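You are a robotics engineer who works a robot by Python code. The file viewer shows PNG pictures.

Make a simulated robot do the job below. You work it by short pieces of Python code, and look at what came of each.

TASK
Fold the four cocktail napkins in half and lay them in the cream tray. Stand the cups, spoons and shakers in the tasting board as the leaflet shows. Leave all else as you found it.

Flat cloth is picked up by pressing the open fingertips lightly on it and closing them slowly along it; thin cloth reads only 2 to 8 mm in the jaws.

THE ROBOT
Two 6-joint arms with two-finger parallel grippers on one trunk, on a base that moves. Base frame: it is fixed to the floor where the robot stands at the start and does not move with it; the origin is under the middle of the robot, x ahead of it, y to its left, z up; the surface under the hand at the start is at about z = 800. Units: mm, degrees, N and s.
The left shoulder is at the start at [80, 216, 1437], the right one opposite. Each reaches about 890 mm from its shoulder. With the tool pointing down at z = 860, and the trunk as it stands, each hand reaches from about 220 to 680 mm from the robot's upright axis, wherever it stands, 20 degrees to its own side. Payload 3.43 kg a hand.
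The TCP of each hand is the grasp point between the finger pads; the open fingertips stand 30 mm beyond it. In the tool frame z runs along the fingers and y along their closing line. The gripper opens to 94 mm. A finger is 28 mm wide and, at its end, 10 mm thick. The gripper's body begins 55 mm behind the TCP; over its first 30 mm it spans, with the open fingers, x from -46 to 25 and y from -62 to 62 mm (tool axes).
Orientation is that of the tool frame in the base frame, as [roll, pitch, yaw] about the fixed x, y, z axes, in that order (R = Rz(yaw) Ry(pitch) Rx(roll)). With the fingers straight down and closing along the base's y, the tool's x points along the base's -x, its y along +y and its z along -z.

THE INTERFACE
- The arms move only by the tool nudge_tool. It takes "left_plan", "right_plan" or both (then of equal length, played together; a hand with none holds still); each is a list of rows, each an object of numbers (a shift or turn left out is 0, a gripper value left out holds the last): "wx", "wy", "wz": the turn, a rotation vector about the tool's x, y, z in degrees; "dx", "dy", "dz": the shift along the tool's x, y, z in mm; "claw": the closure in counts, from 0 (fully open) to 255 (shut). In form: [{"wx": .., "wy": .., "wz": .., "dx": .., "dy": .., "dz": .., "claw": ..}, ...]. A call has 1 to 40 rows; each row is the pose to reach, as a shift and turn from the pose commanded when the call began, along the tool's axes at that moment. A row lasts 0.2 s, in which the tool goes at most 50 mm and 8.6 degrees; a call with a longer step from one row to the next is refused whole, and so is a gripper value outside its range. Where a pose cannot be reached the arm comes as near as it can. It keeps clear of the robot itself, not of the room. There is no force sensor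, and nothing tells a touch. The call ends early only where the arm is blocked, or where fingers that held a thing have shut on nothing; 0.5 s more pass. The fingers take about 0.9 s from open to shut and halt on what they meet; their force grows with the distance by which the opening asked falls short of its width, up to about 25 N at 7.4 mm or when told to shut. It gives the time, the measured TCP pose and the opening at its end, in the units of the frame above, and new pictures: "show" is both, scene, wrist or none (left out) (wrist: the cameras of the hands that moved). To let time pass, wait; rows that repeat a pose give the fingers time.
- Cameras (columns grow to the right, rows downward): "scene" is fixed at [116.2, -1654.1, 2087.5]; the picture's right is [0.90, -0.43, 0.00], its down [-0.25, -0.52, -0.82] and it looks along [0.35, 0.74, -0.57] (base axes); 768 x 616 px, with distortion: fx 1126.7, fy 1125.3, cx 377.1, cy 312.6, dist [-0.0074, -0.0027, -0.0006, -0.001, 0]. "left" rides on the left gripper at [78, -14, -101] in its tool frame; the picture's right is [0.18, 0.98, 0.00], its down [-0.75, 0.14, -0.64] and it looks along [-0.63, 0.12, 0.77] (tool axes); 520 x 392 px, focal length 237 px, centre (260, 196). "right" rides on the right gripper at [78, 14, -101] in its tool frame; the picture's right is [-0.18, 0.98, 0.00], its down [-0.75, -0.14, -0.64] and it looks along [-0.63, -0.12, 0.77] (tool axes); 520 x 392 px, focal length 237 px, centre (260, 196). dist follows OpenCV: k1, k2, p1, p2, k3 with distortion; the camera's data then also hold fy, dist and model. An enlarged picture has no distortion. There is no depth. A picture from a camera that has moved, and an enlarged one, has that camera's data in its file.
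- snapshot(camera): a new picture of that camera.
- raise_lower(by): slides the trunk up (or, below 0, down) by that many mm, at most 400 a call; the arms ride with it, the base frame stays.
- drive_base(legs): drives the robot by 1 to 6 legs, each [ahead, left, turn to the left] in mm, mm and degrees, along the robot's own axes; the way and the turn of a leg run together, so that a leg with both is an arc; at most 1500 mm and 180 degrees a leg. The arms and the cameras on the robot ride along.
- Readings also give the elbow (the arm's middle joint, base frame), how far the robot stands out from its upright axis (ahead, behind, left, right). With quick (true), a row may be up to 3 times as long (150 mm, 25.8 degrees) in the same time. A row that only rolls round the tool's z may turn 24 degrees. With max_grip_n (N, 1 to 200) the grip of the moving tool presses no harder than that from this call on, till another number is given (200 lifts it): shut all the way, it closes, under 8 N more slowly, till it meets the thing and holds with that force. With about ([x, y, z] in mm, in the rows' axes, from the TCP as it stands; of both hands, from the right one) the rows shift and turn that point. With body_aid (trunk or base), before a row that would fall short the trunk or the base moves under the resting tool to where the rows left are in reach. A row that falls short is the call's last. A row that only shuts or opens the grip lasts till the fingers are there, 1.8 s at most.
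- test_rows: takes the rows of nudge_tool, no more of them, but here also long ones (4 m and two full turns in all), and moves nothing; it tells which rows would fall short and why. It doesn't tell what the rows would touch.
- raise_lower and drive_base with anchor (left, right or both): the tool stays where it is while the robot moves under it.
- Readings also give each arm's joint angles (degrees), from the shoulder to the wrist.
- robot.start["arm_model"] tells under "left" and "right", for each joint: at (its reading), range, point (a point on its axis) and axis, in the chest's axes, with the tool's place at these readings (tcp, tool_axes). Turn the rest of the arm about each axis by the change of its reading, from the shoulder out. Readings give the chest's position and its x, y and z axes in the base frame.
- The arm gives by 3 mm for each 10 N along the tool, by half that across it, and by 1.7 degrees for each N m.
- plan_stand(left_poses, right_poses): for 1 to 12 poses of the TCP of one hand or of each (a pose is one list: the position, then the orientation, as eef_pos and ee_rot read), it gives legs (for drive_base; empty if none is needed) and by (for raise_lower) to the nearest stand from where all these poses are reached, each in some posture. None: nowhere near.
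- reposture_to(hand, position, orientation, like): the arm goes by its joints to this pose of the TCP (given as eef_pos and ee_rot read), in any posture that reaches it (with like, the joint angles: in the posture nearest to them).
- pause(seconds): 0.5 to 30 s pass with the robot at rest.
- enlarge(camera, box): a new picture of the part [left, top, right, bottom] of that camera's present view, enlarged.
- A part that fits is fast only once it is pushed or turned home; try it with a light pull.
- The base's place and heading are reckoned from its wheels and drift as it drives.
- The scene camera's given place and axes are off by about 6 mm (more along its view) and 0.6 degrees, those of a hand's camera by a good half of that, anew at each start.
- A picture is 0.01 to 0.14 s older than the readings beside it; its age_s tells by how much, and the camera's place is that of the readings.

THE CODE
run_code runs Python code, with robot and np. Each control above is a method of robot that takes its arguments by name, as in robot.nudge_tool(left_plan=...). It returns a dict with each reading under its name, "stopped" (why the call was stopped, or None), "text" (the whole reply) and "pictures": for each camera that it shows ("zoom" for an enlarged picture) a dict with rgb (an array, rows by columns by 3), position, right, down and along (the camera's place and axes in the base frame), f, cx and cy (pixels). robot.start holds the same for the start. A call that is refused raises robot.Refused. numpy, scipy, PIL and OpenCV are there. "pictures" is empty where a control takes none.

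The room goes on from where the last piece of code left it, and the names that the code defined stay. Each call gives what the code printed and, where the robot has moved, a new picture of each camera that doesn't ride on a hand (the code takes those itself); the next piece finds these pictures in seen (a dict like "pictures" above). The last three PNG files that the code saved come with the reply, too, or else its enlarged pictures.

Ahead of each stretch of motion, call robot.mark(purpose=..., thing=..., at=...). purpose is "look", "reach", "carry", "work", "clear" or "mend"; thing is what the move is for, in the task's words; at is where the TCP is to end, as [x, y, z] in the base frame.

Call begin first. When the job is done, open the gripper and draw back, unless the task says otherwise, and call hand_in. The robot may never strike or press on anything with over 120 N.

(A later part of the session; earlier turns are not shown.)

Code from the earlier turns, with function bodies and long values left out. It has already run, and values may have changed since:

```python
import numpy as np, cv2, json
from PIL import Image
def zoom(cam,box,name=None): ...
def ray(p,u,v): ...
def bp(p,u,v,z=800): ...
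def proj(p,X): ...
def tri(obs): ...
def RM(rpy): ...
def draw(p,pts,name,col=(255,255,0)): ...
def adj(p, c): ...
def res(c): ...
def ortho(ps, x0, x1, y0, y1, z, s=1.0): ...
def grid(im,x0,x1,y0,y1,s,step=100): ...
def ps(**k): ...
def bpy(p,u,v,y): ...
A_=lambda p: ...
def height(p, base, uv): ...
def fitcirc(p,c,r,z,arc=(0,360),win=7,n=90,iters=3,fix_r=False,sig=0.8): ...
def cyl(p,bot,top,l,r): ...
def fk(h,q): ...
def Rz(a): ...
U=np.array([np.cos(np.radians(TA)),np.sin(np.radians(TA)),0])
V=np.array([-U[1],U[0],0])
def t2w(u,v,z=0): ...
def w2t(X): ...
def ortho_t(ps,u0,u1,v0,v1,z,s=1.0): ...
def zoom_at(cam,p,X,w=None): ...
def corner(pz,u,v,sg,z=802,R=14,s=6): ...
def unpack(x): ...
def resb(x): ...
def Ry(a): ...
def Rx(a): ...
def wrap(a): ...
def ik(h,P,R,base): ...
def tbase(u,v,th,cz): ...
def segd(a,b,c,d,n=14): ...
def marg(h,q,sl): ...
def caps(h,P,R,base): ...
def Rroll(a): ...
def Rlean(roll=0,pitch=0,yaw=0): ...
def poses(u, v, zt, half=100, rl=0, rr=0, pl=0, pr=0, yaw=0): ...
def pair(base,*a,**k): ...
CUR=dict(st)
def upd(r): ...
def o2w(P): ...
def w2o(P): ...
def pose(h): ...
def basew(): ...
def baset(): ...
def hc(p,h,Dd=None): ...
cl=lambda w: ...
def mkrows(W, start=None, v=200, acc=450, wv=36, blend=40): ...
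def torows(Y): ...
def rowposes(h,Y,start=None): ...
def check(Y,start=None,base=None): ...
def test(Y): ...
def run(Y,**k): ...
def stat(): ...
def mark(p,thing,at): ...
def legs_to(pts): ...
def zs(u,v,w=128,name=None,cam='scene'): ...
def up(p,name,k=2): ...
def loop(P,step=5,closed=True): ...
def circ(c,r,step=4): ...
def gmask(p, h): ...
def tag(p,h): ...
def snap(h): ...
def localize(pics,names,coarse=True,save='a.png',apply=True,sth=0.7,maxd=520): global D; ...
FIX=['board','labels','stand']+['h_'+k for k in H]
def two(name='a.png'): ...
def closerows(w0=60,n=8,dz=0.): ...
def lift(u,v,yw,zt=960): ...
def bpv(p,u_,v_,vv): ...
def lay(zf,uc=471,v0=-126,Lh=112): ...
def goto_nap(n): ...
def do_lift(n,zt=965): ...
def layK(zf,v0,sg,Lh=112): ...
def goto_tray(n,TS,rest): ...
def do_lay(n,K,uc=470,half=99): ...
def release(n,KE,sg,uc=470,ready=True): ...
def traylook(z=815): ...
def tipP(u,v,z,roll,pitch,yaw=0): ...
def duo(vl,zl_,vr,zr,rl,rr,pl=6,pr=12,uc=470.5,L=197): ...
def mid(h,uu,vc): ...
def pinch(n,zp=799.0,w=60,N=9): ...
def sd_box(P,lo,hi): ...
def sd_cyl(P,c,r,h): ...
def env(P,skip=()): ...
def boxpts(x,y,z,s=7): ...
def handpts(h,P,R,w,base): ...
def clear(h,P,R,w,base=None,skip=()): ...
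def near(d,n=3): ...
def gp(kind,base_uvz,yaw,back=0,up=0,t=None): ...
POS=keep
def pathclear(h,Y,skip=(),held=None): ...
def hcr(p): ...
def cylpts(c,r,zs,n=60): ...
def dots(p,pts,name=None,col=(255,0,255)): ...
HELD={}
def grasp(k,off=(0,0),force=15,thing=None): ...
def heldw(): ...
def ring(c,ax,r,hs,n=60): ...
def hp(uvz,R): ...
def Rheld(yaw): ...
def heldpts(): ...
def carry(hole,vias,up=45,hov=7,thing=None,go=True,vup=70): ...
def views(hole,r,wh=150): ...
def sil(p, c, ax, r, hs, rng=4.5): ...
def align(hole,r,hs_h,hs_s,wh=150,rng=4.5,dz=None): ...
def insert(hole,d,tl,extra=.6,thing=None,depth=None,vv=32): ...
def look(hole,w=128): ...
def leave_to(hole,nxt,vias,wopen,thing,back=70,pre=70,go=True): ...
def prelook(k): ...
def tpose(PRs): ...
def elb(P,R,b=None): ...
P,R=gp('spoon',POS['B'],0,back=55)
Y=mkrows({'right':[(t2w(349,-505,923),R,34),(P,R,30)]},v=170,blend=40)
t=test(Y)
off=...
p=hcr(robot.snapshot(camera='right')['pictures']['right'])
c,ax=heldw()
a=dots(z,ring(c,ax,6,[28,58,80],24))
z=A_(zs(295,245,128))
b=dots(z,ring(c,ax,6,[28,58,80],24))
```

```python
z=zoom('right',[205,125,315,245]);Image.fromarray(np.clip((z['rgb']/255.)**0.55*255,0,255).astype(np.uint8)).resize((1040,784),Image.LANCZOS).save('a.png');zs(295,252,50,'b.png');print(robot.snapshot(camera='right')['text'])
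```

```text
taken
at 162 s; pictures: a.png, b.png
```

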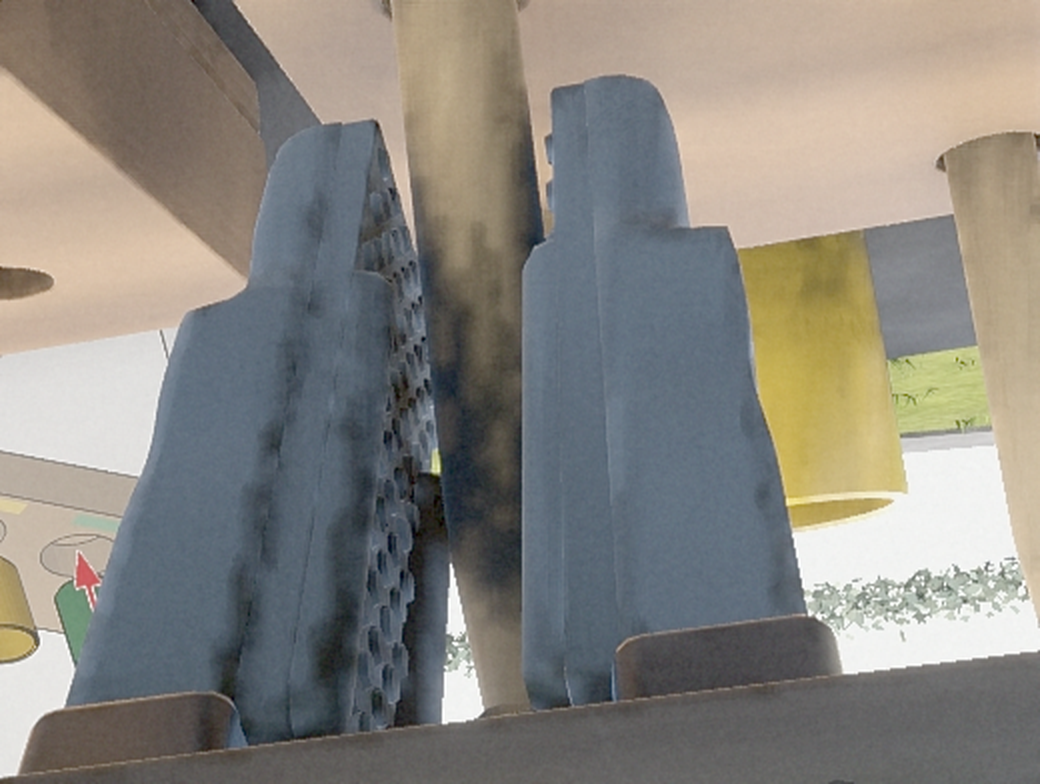

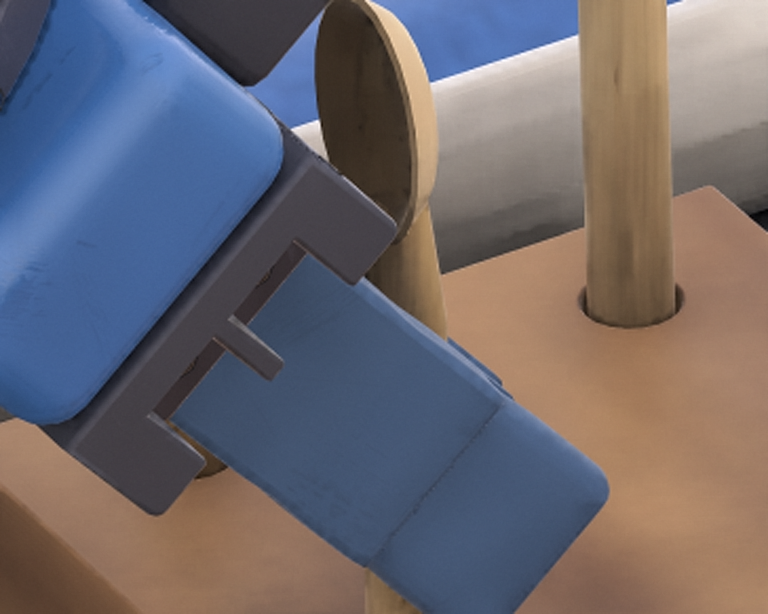

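```python
Y=carry('s4',[(398,-560,872,0),(408,-800,880,0)],up=52,vup=60,thing='spoon')
d,tl=align('s4',5.9,np.arange(5,33,1.),np.arange(5,27,1.),wh=110,rng=4)
```

```text
rows 17 margin {'right': 15.5} arm gap 305.8
right [('held-stand', -19.6), ('held-board', 7.0), ('held-table', 17.8), ('A', 18.8), ('stand', 19.2)]
every row is in reach
t 165.9 base [-232.8 -342.7   38.8 1285.4] ('left', array([-84.1, 125.4, 947.5]), 59.6) ('right', array([ 445. , -827.3,  913.3]), 15.2)
 hole at [-1.5  0.4] fit 0.05 dia 11.85 axis off 0.16 tilt -0.6 miss 0.11
 hole at [0.  0.1] fit 0.08 dia 11.56 axis off -0.97 tilt 0.1 miss -0.03
shift (u,v) 0.11 0.1 lean deg (u,v) -0.5 -0.6 foot over board 5.6
at 166 s; pictures: scene, a.png
```

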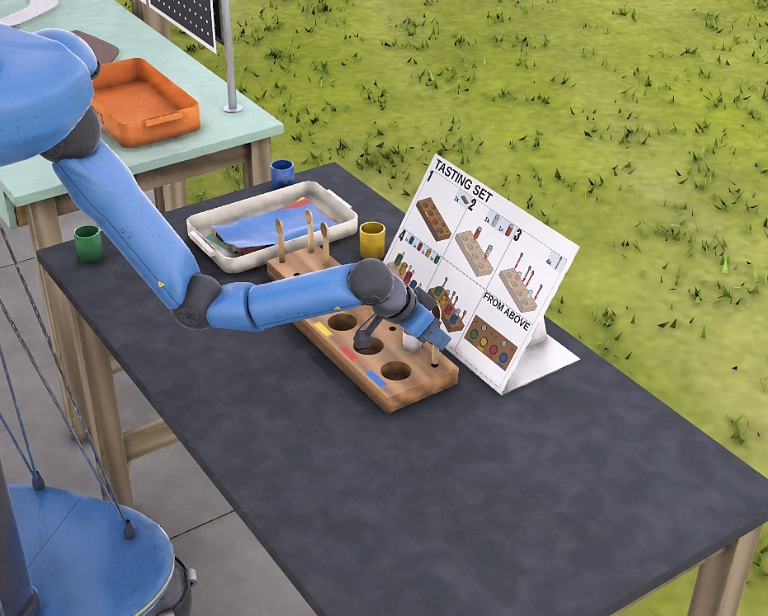

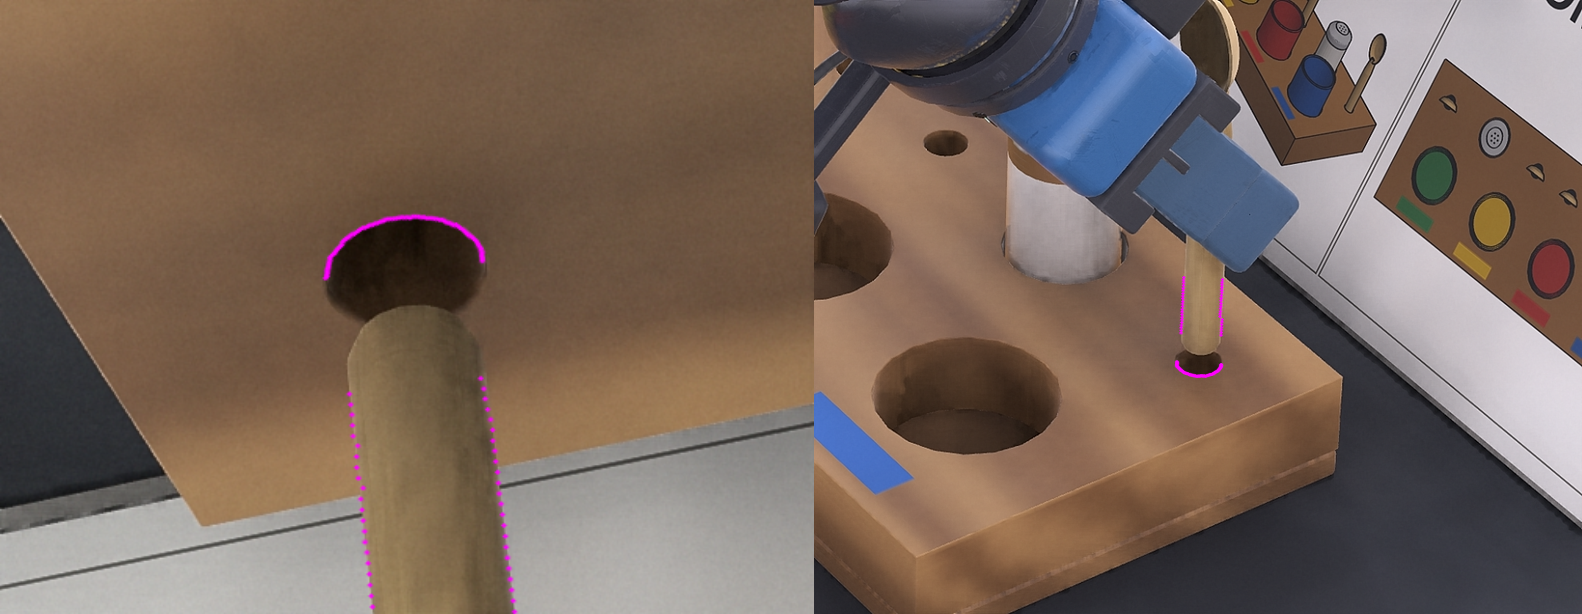

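```python
insert('s4',d,tl,thing='spoon',extra=.8);look('s4')
```

```text
t 167.5 base [-233.1 -342.7   38.8 1285.4] ('left', array([-84.3, 125.4, 947.5]), 59.6) ('right', array([ 445.8, -826.5,  879.2]), 15.2)
foot z - floor -0.8 moved [0.5 0.4]
at 168 s; pictures: scene, a.png
```

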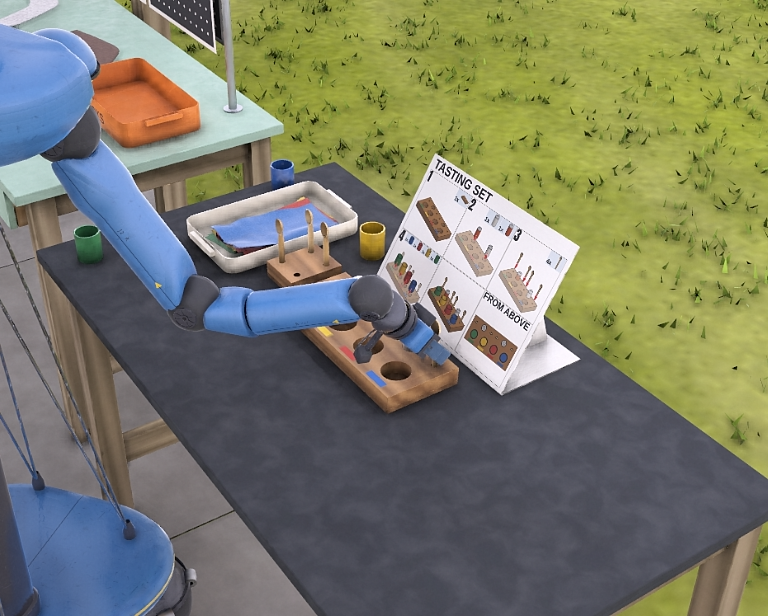

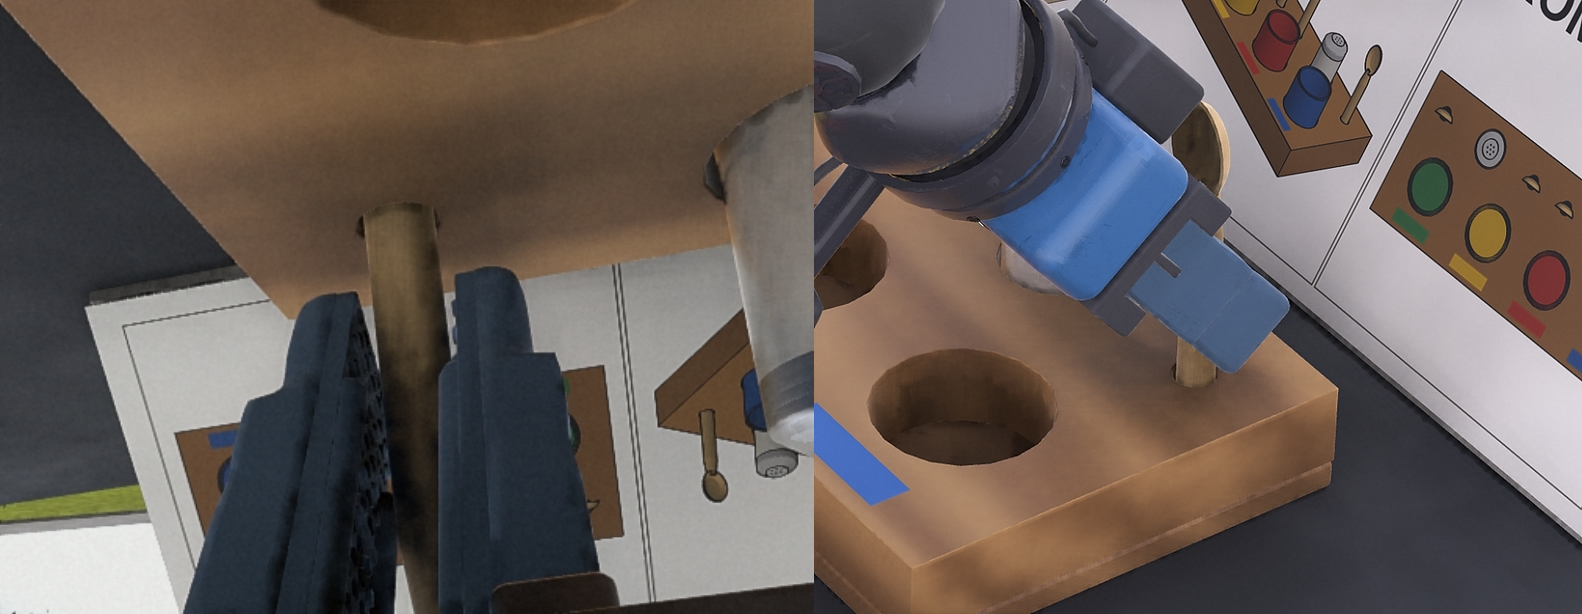

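```python
leave_to('s4','A',[(372,-740,930,0,40),(350,-500,925,0,40)],34,('spoon','spoon'),back=58,pre=55)
off=prelook('A');zs(425,330,128,'b.png')
```

```text
rows 15 margin {'right': 11.2} arm gap 292.1
right [('B', 7.8), ('A', 8.6), ('salt', 17.0), ('board', 17.7), ('paprika', 54.0)]
every row is in reach
t 172.1 base [-233.2 -342.6   38.8 1285.4] ('left', array([-84.3, 125.5, 947.4]), 59.6) ('right', array([ 349.4, -372.7,  920.7]), 30.2)
A dia 11.2 off 0.1 0.9 tilt -0.3
at 172 s; pictures: scene, a.png, b.png
```

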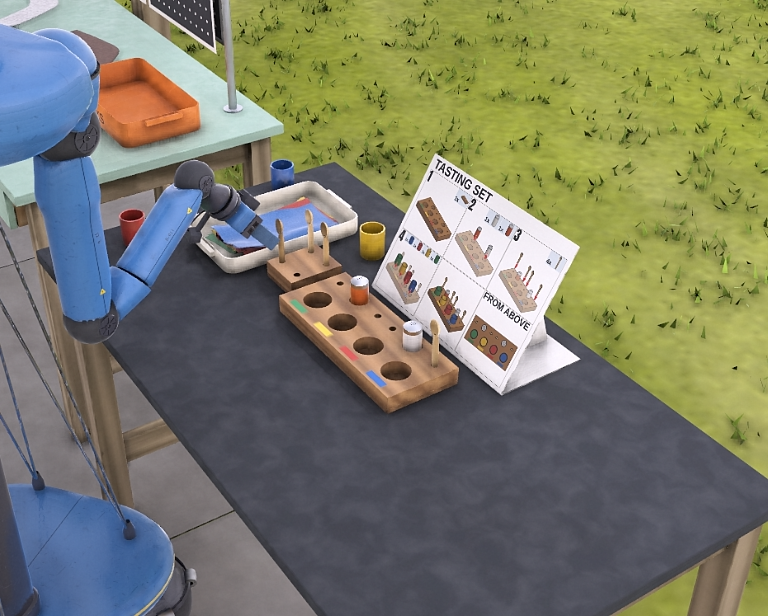

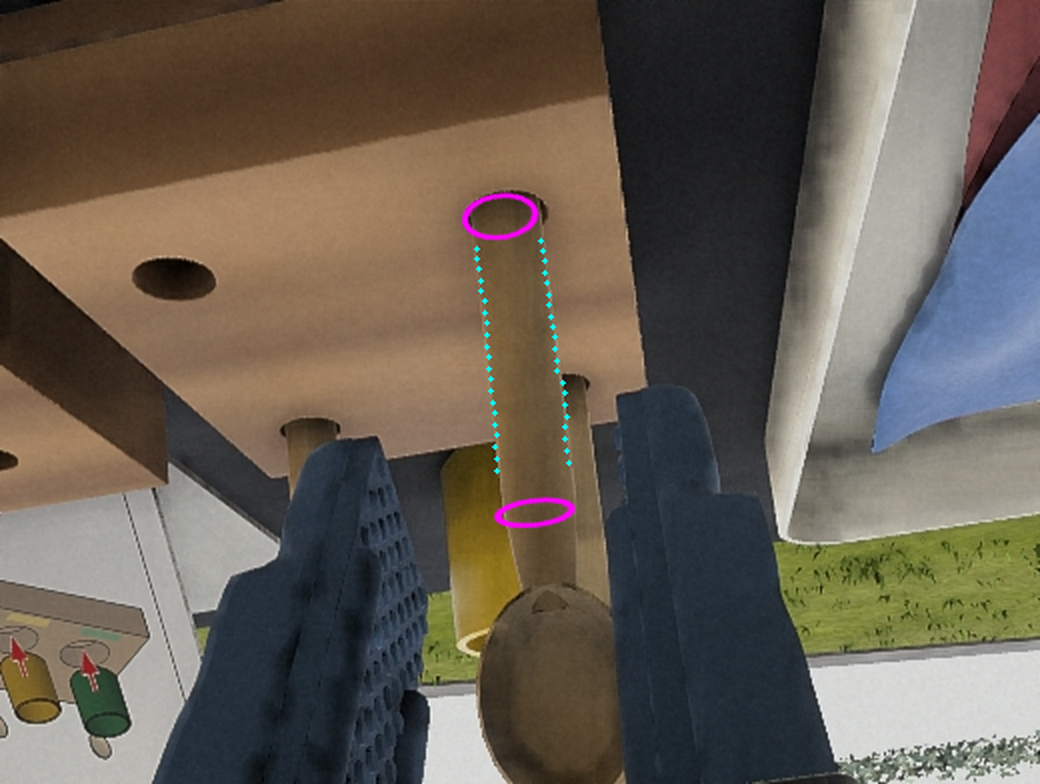

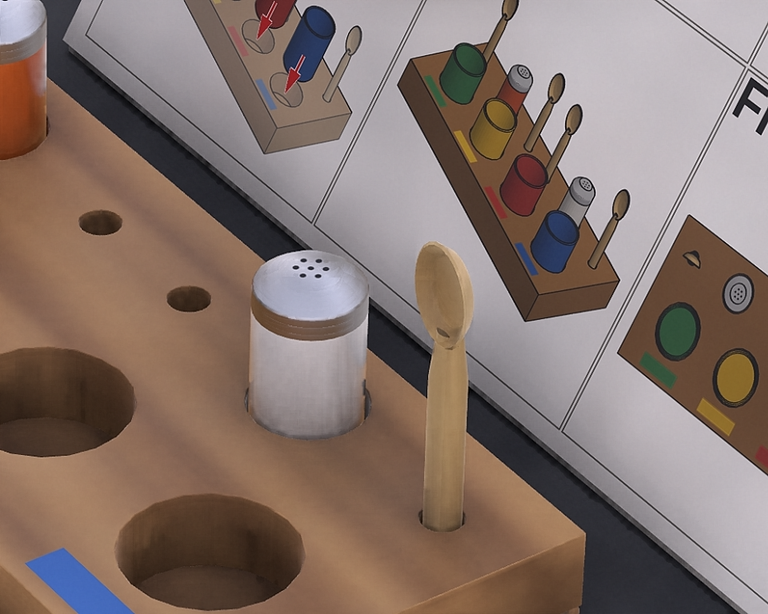

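```python
grasp('A',off,thing='spoon')
if 10<CUR['right_gripper_width']<18:
    Y=carry('s3',[(398,-500,872,0),(406,-665,880,0)],up=52,vup=60,thing='spoon')
    d,tl=align('s3',5.9,np.arange(5,33,1.),np.arange(5,27,1.),wh=110,rng=4)
```

```text
right [('A', 6.1), ('stand', 10.5), ('tray', 36.2), ('C', 46.1), ('table', 47.9)]
t 175.2 base [-233.2 -342.6   38.8 1285.4] ('left', array([-84.3, 125.5, 947.5]), 59.6) ('right', array([ 384.5, -372.7,  878.9]), 15.2)
{'k': 'A', 'b': array([36.2,  0. , 60.7]), 'ax': array([-0.6,  0. , -0.8])}
rows 15 margin {'right': 15.3} arm gap 311.6
right [('held-stand', -19.5), ('held-board', 7.0), ('held-table', 17.9), ('stand', 18.2), ('salt', 29.1)]
every row is in reach
t 178.6 base [-232.9 -342.7   38.8 1285.4] ('left', array([-84.2, 125.4, 947.5]), 59.6) ('right', array([ 443. , -692.3,  914.3]), 15.2)
 hole at [-0.7  0. ] fit 0.03 dia 11.78 axis off 0.52 tilt -1.6 miss 0.03
 hole at [-0.1  0.1] fit 0.1 dia 10.99 axis off -0.24 tilt -0.6 miss 0.25
shift (u,v) -0.25 0.07 lean deg (u,v) -0.5 -1.3 foot over board 7.6
at 179 s; pictures: scene, a.png
```

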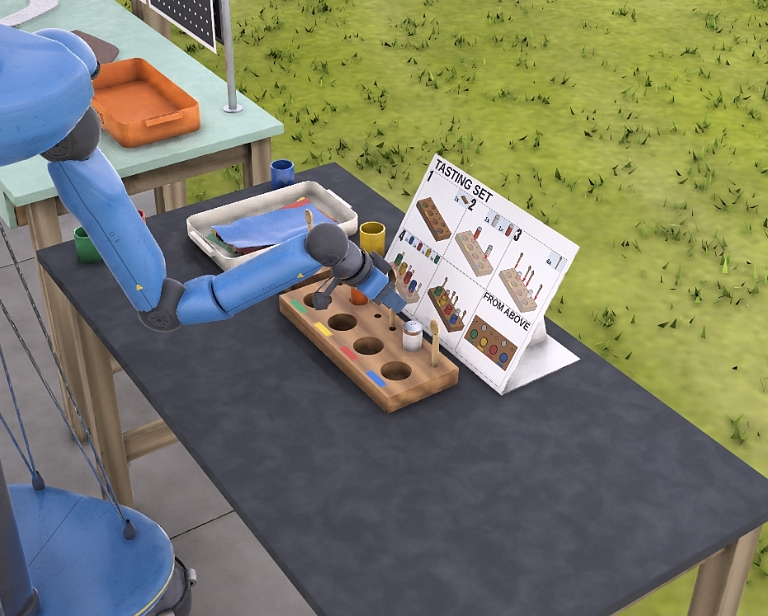

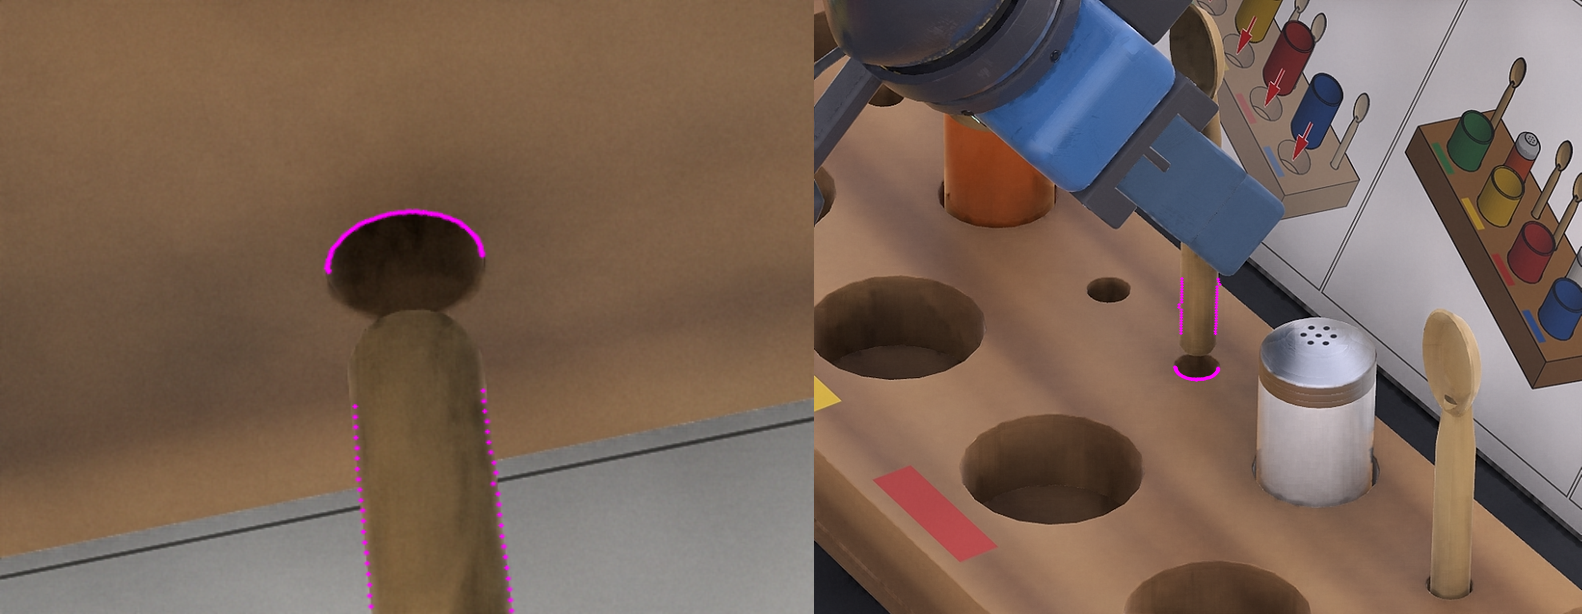

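```python
insert('s3',d+.2*V,tl*.6,thing='spoon',extra=.8);look('s3')
```

```text
t 180.5 base [-233.1 -342.6   38.8 1285.4] ('left', array([-84.3, 125.5, 947.5]), 59.6) ('right', array([ 443.9, -691.1,  878.8]), 15.2)
foot z - floor -0.1 moved [0.5 0.8]
at 181 s; pictures: scene, a.png
```

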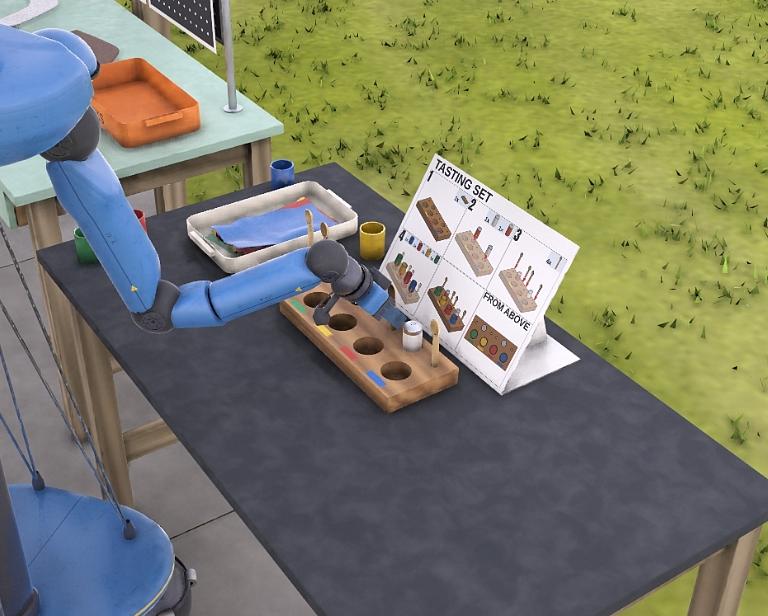

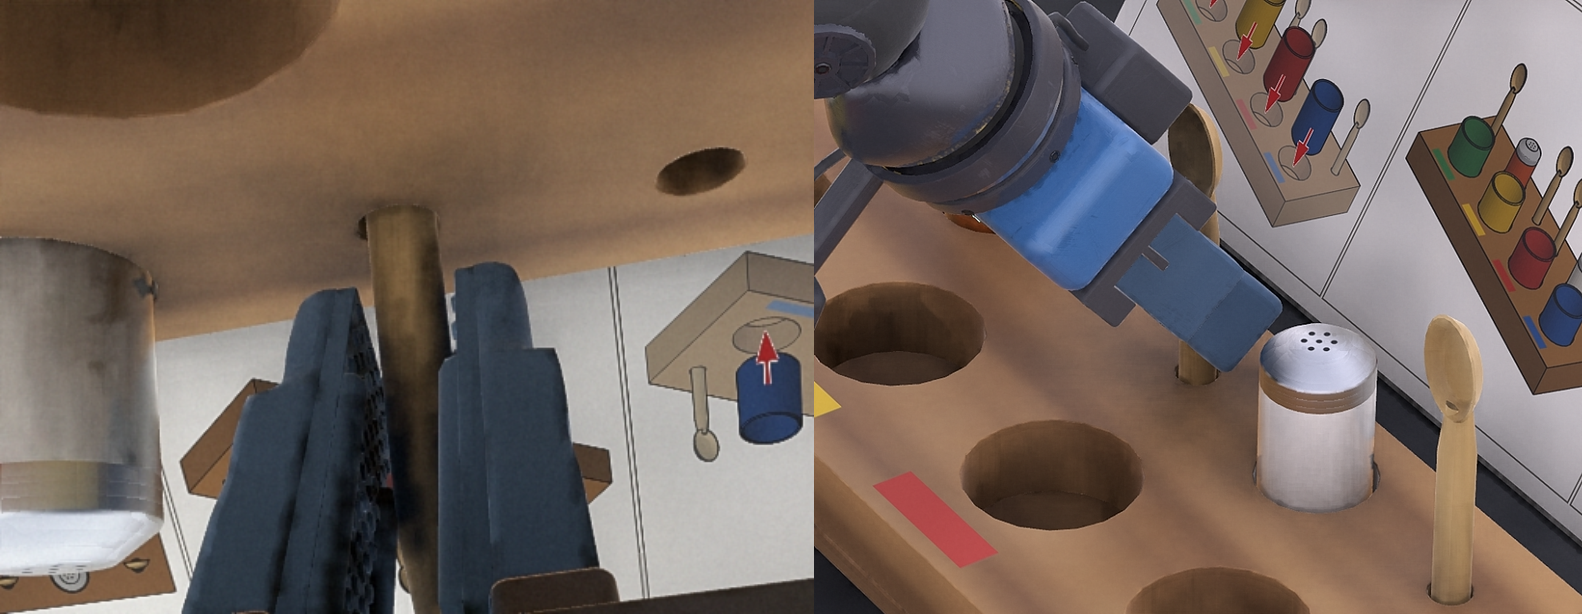

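```python
leave_to('s3','D',[(398,-560,932,0,40)],33,('spoon','spoon'),back=62,pre=55)
off=prelook('D');zs(405,315,128,'b.png')
```

```text
rows 11 margin {'right': 20.5} arm gap 315.2
right [('A', 7.4), ('D', 10.1), ('salt', 14.4), ('board', 16.6), ('paprika', 24.9)]
every row is in reach
t 184.3 base [-233.2 -342.6   38.8 1285.4] ('left', array([-84.3, 125.5, 947.5]), 59.6) ('right', array([ 419.6, -432.2,  920.6]), 30.2)
D dia 12.1 off 0.1 1.2 tilt -0.1
at 184 s; pictures: scene, a.png, b.png
```

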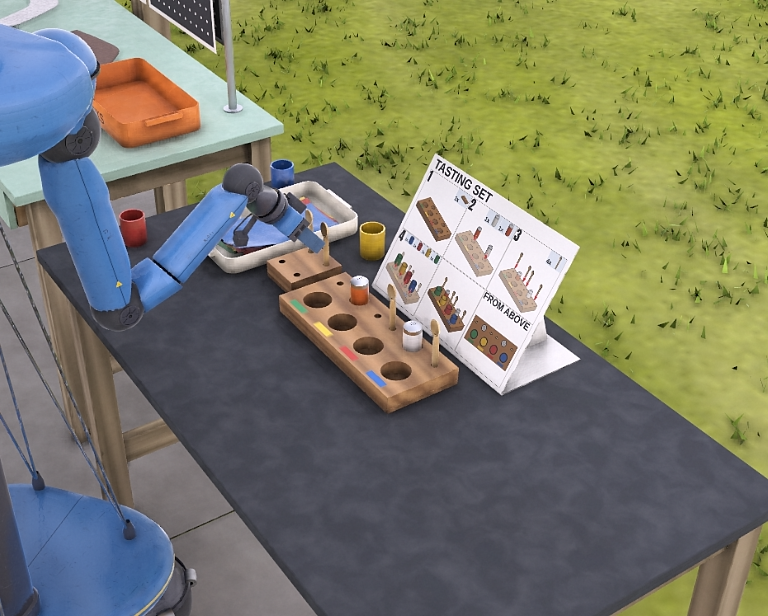

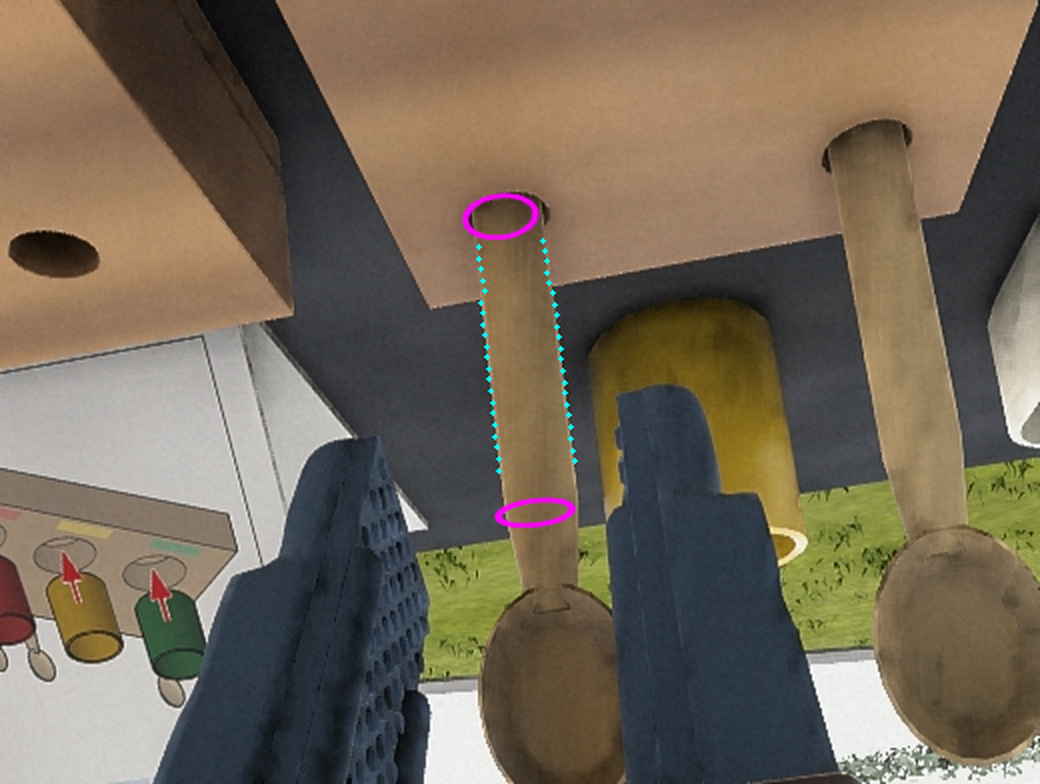

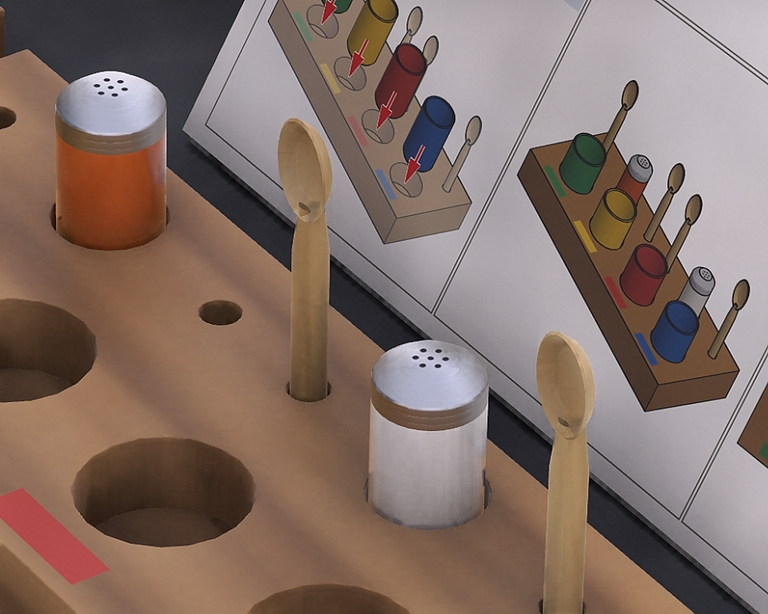

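```python
grasp('D',off,thing='spoon')
if 10<CUR['right_gripper_width']<18:
    Y=carry('s2',[(462,-480,918,0),(455,-636,922,0)],up=56,vup=60,thing='spoon')
    d,tl=align('s2',5.9,np.arange(5,33,1.),np.arange(5,27,1.),wh=110,rng=4)
```

```text
right [('D', 5.9), ('stand', 10.5), ('C', 11.0), ('board', 22.0), ('table', 47.9)]
t 186.6 base [-233.1 -342.6   38.8 1285.4] ('left', array([-84.2, 125.5, 947.4]), 59.6) ('right', array([ 456.2, -432. ,  879.3]), 15.2)
{'k': 'D', 'b': array([37.7,  0. , 60. ]), 'ax': array([-0.6,  0. , -0.8])}
rows 14 margin {'right': 17.2} arm gap 315.2
right [('held-stand', -19.9), ('held-board', 7.0), ('A', 13.0), ('held-table', 17.5), ('C', 18.1)]
every row is in reach
t 189.7 base [-233.  -342.7   38.8 1285.4] ('left', array([-84.3, 125.4, 947.5]), 59.6) ('right', array([ 444.3, -641.9,  913. ]), 15.3)
 hole at [-0.9 -0.1] fit 0.03 dia 11.76 axis off 0.24 tilt -0.4 miss -0.43
 hole at [-0.   0.1] fit 0.01 dia 11.5 axis off -0.23 tilt -0.6 miss -0.08
shift (u,v) -0.18 -0.41 lean deg (u,v) 0.4 -0.6 foot over board 5.9
at 190 s; pictures: scene, a.png
```

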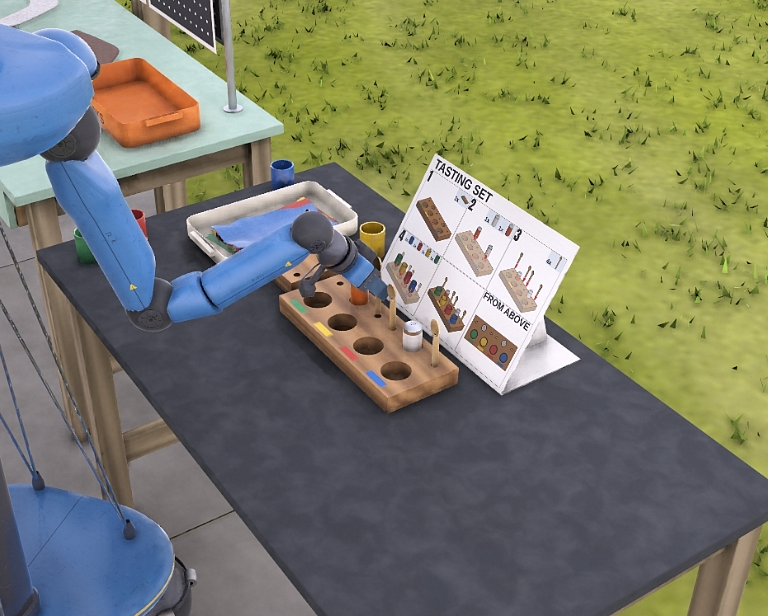

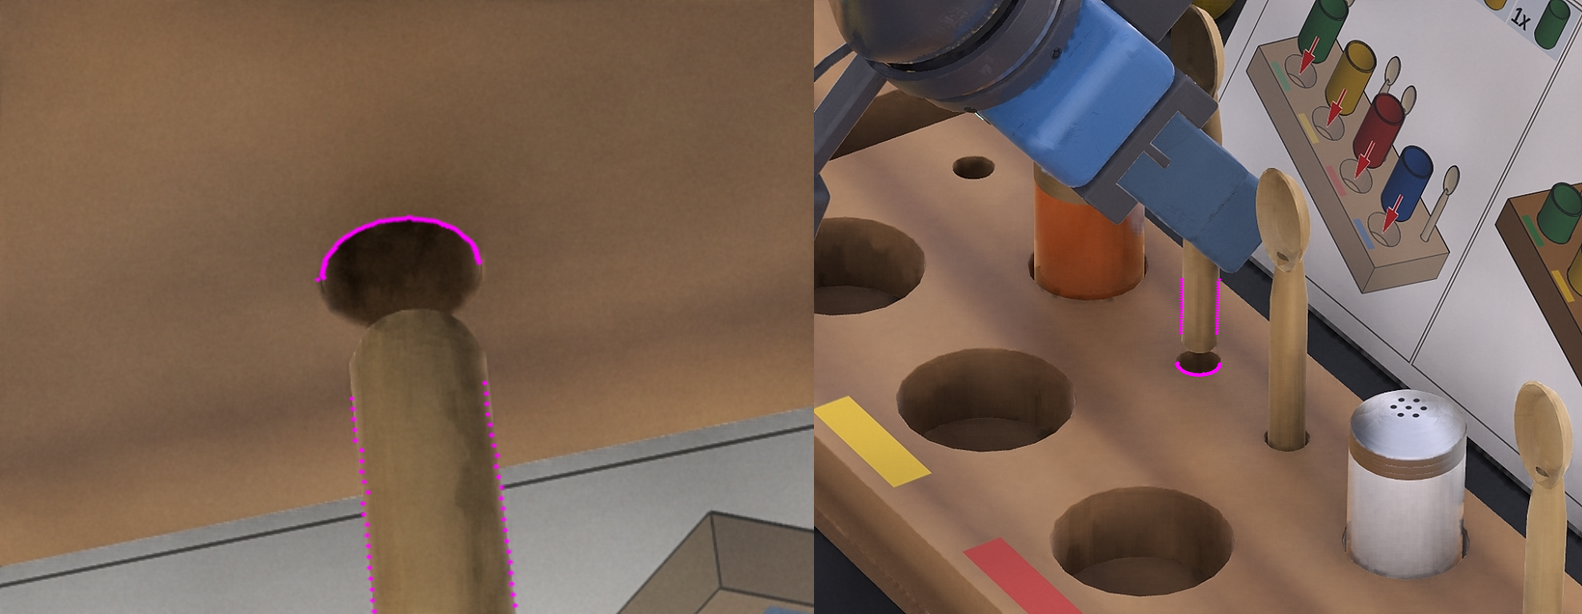

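```python
insert('s2',d-.2*V,tl*.6,thing='spoon',extra=.8);look('s2')
```

```text
t 191.4 base [-233.1 -342.6   38.8 1285.4] ('left', array([-84.3, 125.5, 947.5]), 59.6) ('right', array([ 444.3, -642.3,  878.7]), 15.3)
foot z - floor -0.6 moved [-0.1 -0.5]
at 192 s; pictures: scene, a.png
```

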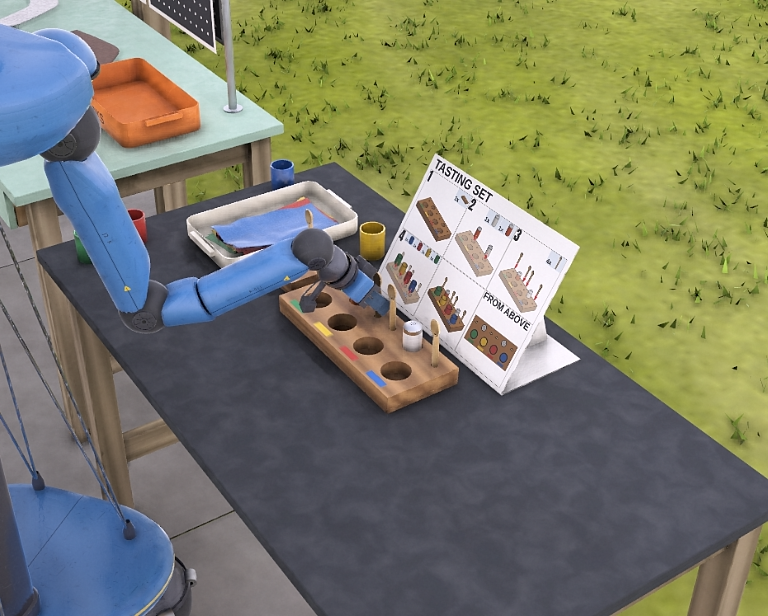

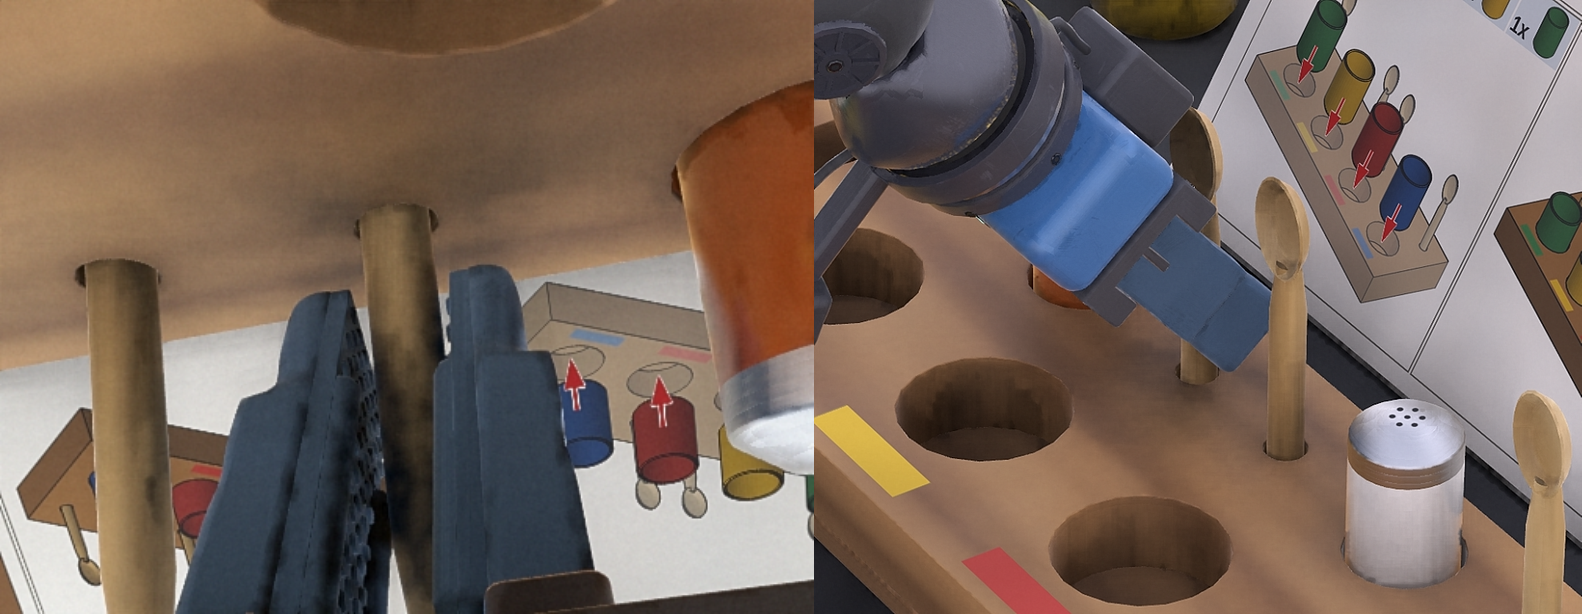

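```python
leave_to('s2','C',[(400,-520,932,0,40)],30,('spoon','spoon'),back=64,pre=55)
off=prelook('C');zs(395,305,128,'b.png')
```

```text
rows 11 margin {'right': 19.4} arm gap 315.2
right [('D', 6.2), ('A', 7.7), ('C', 9.8), ('paprika', 15.1), ('board', 17.0)]
every row is in reach
t 194.9 base [-233.1 -342.5   38.8 1285.4] ('left', array([-84.2, 125.5, 947.4]), 59.6) ('right', array([ 418.8, -371.4,  920.5]), 30.2)
C dia 12.3 off 0.1 0.9 tilt 0.4
at 195 s; pictures: scene, a.png, b.png
```

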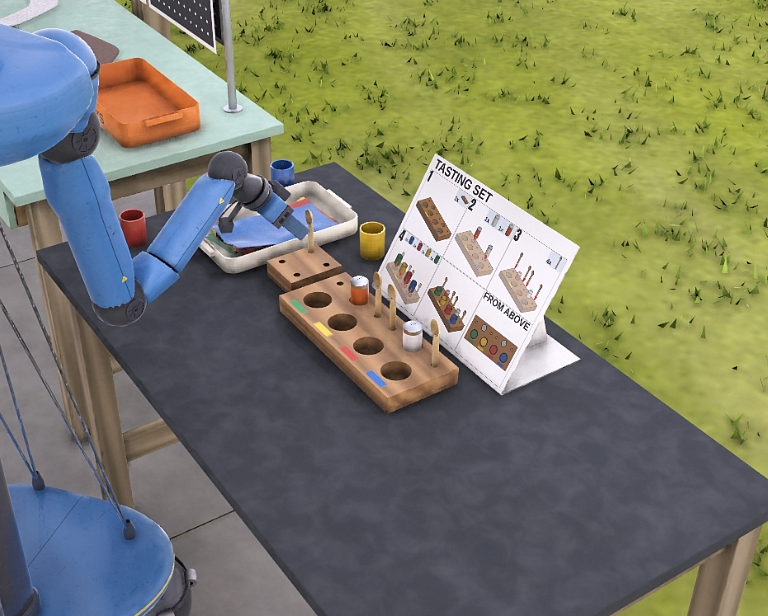

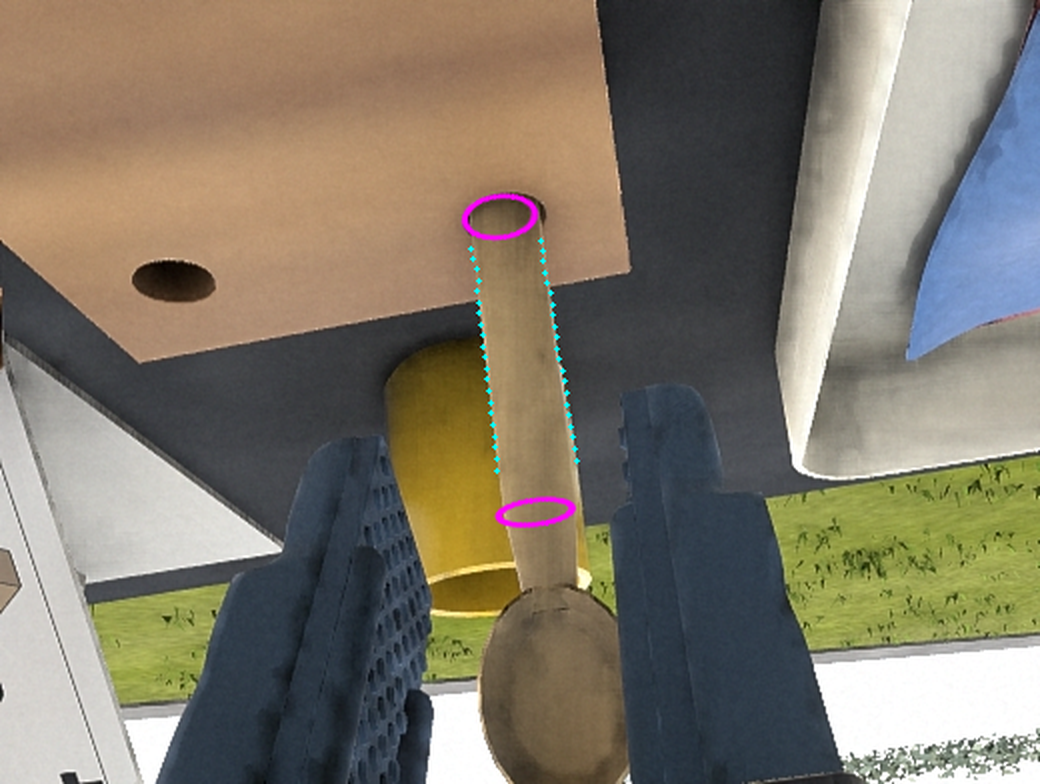

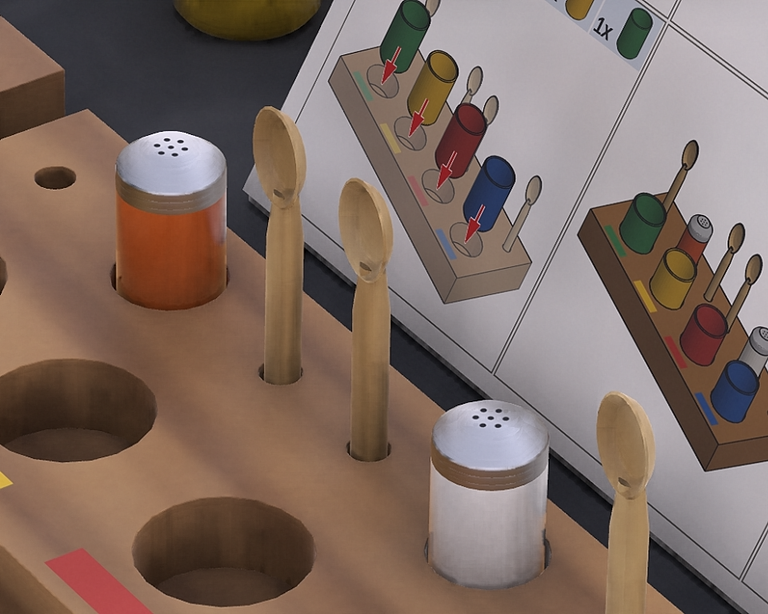

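```python
grasp('C',off,thing='spoon')
if 10<CUR['right_gripper_width']<18:
    Y=carry('s1',[(459,-440,880,0)],up=56,vup=60,thing='spoon')
    d,tl=align('s1',5.9,np.arange(5,33,1.),np.arange(5,27,1.),wh=110,rng=4)
```

```text
right [('C', 6.0), ('stand', 10.5), ('tray', 35.5), ('table', 47.9), ('board', 77.6)]
t 197.7 base [-233.1 -342.6   38.8 1285.4] ('left', array([-84.3, 125.5, 947.5]), 59.6) ('right', array([ 455.3, -372.6,  879.4]), 15.2)
{'k': 'C', 'b': array([37.3,  0. , 60.4]), 'ax': array([-0.6, -0. , -0.8])}
rows 10 margin {'right': 24.6} arm gap 315.2
right [('held-stand', -19.3), ('held-board', 7.0), ('held-table', 18.1), ('stand', 19.0), ('paprika', 34.4)]
every row is in reach
t 199.9 base [-233.1 -342.4   38.8 1285.4] ('left', array([-84.3, 125.6, 947.4]), 59.6) ('right', array([ 443.6, -506.7,  913.7]), 15.3)
 hole at [-0.7 -0.2] fit 0.03 dia 11.8 axis off 0.25 tilt -0.3 miss -0.6
 hole at [0. 0.] fit 0.0 dia 11.8 axis off -0.1 tilt -0.8 miss 0.32
shift (u,v) -0.7 -0.51 lean deg (u,v) 0.7 -0.6 foot over board 6.5
at 200 s; pictures: scene, a.png
```

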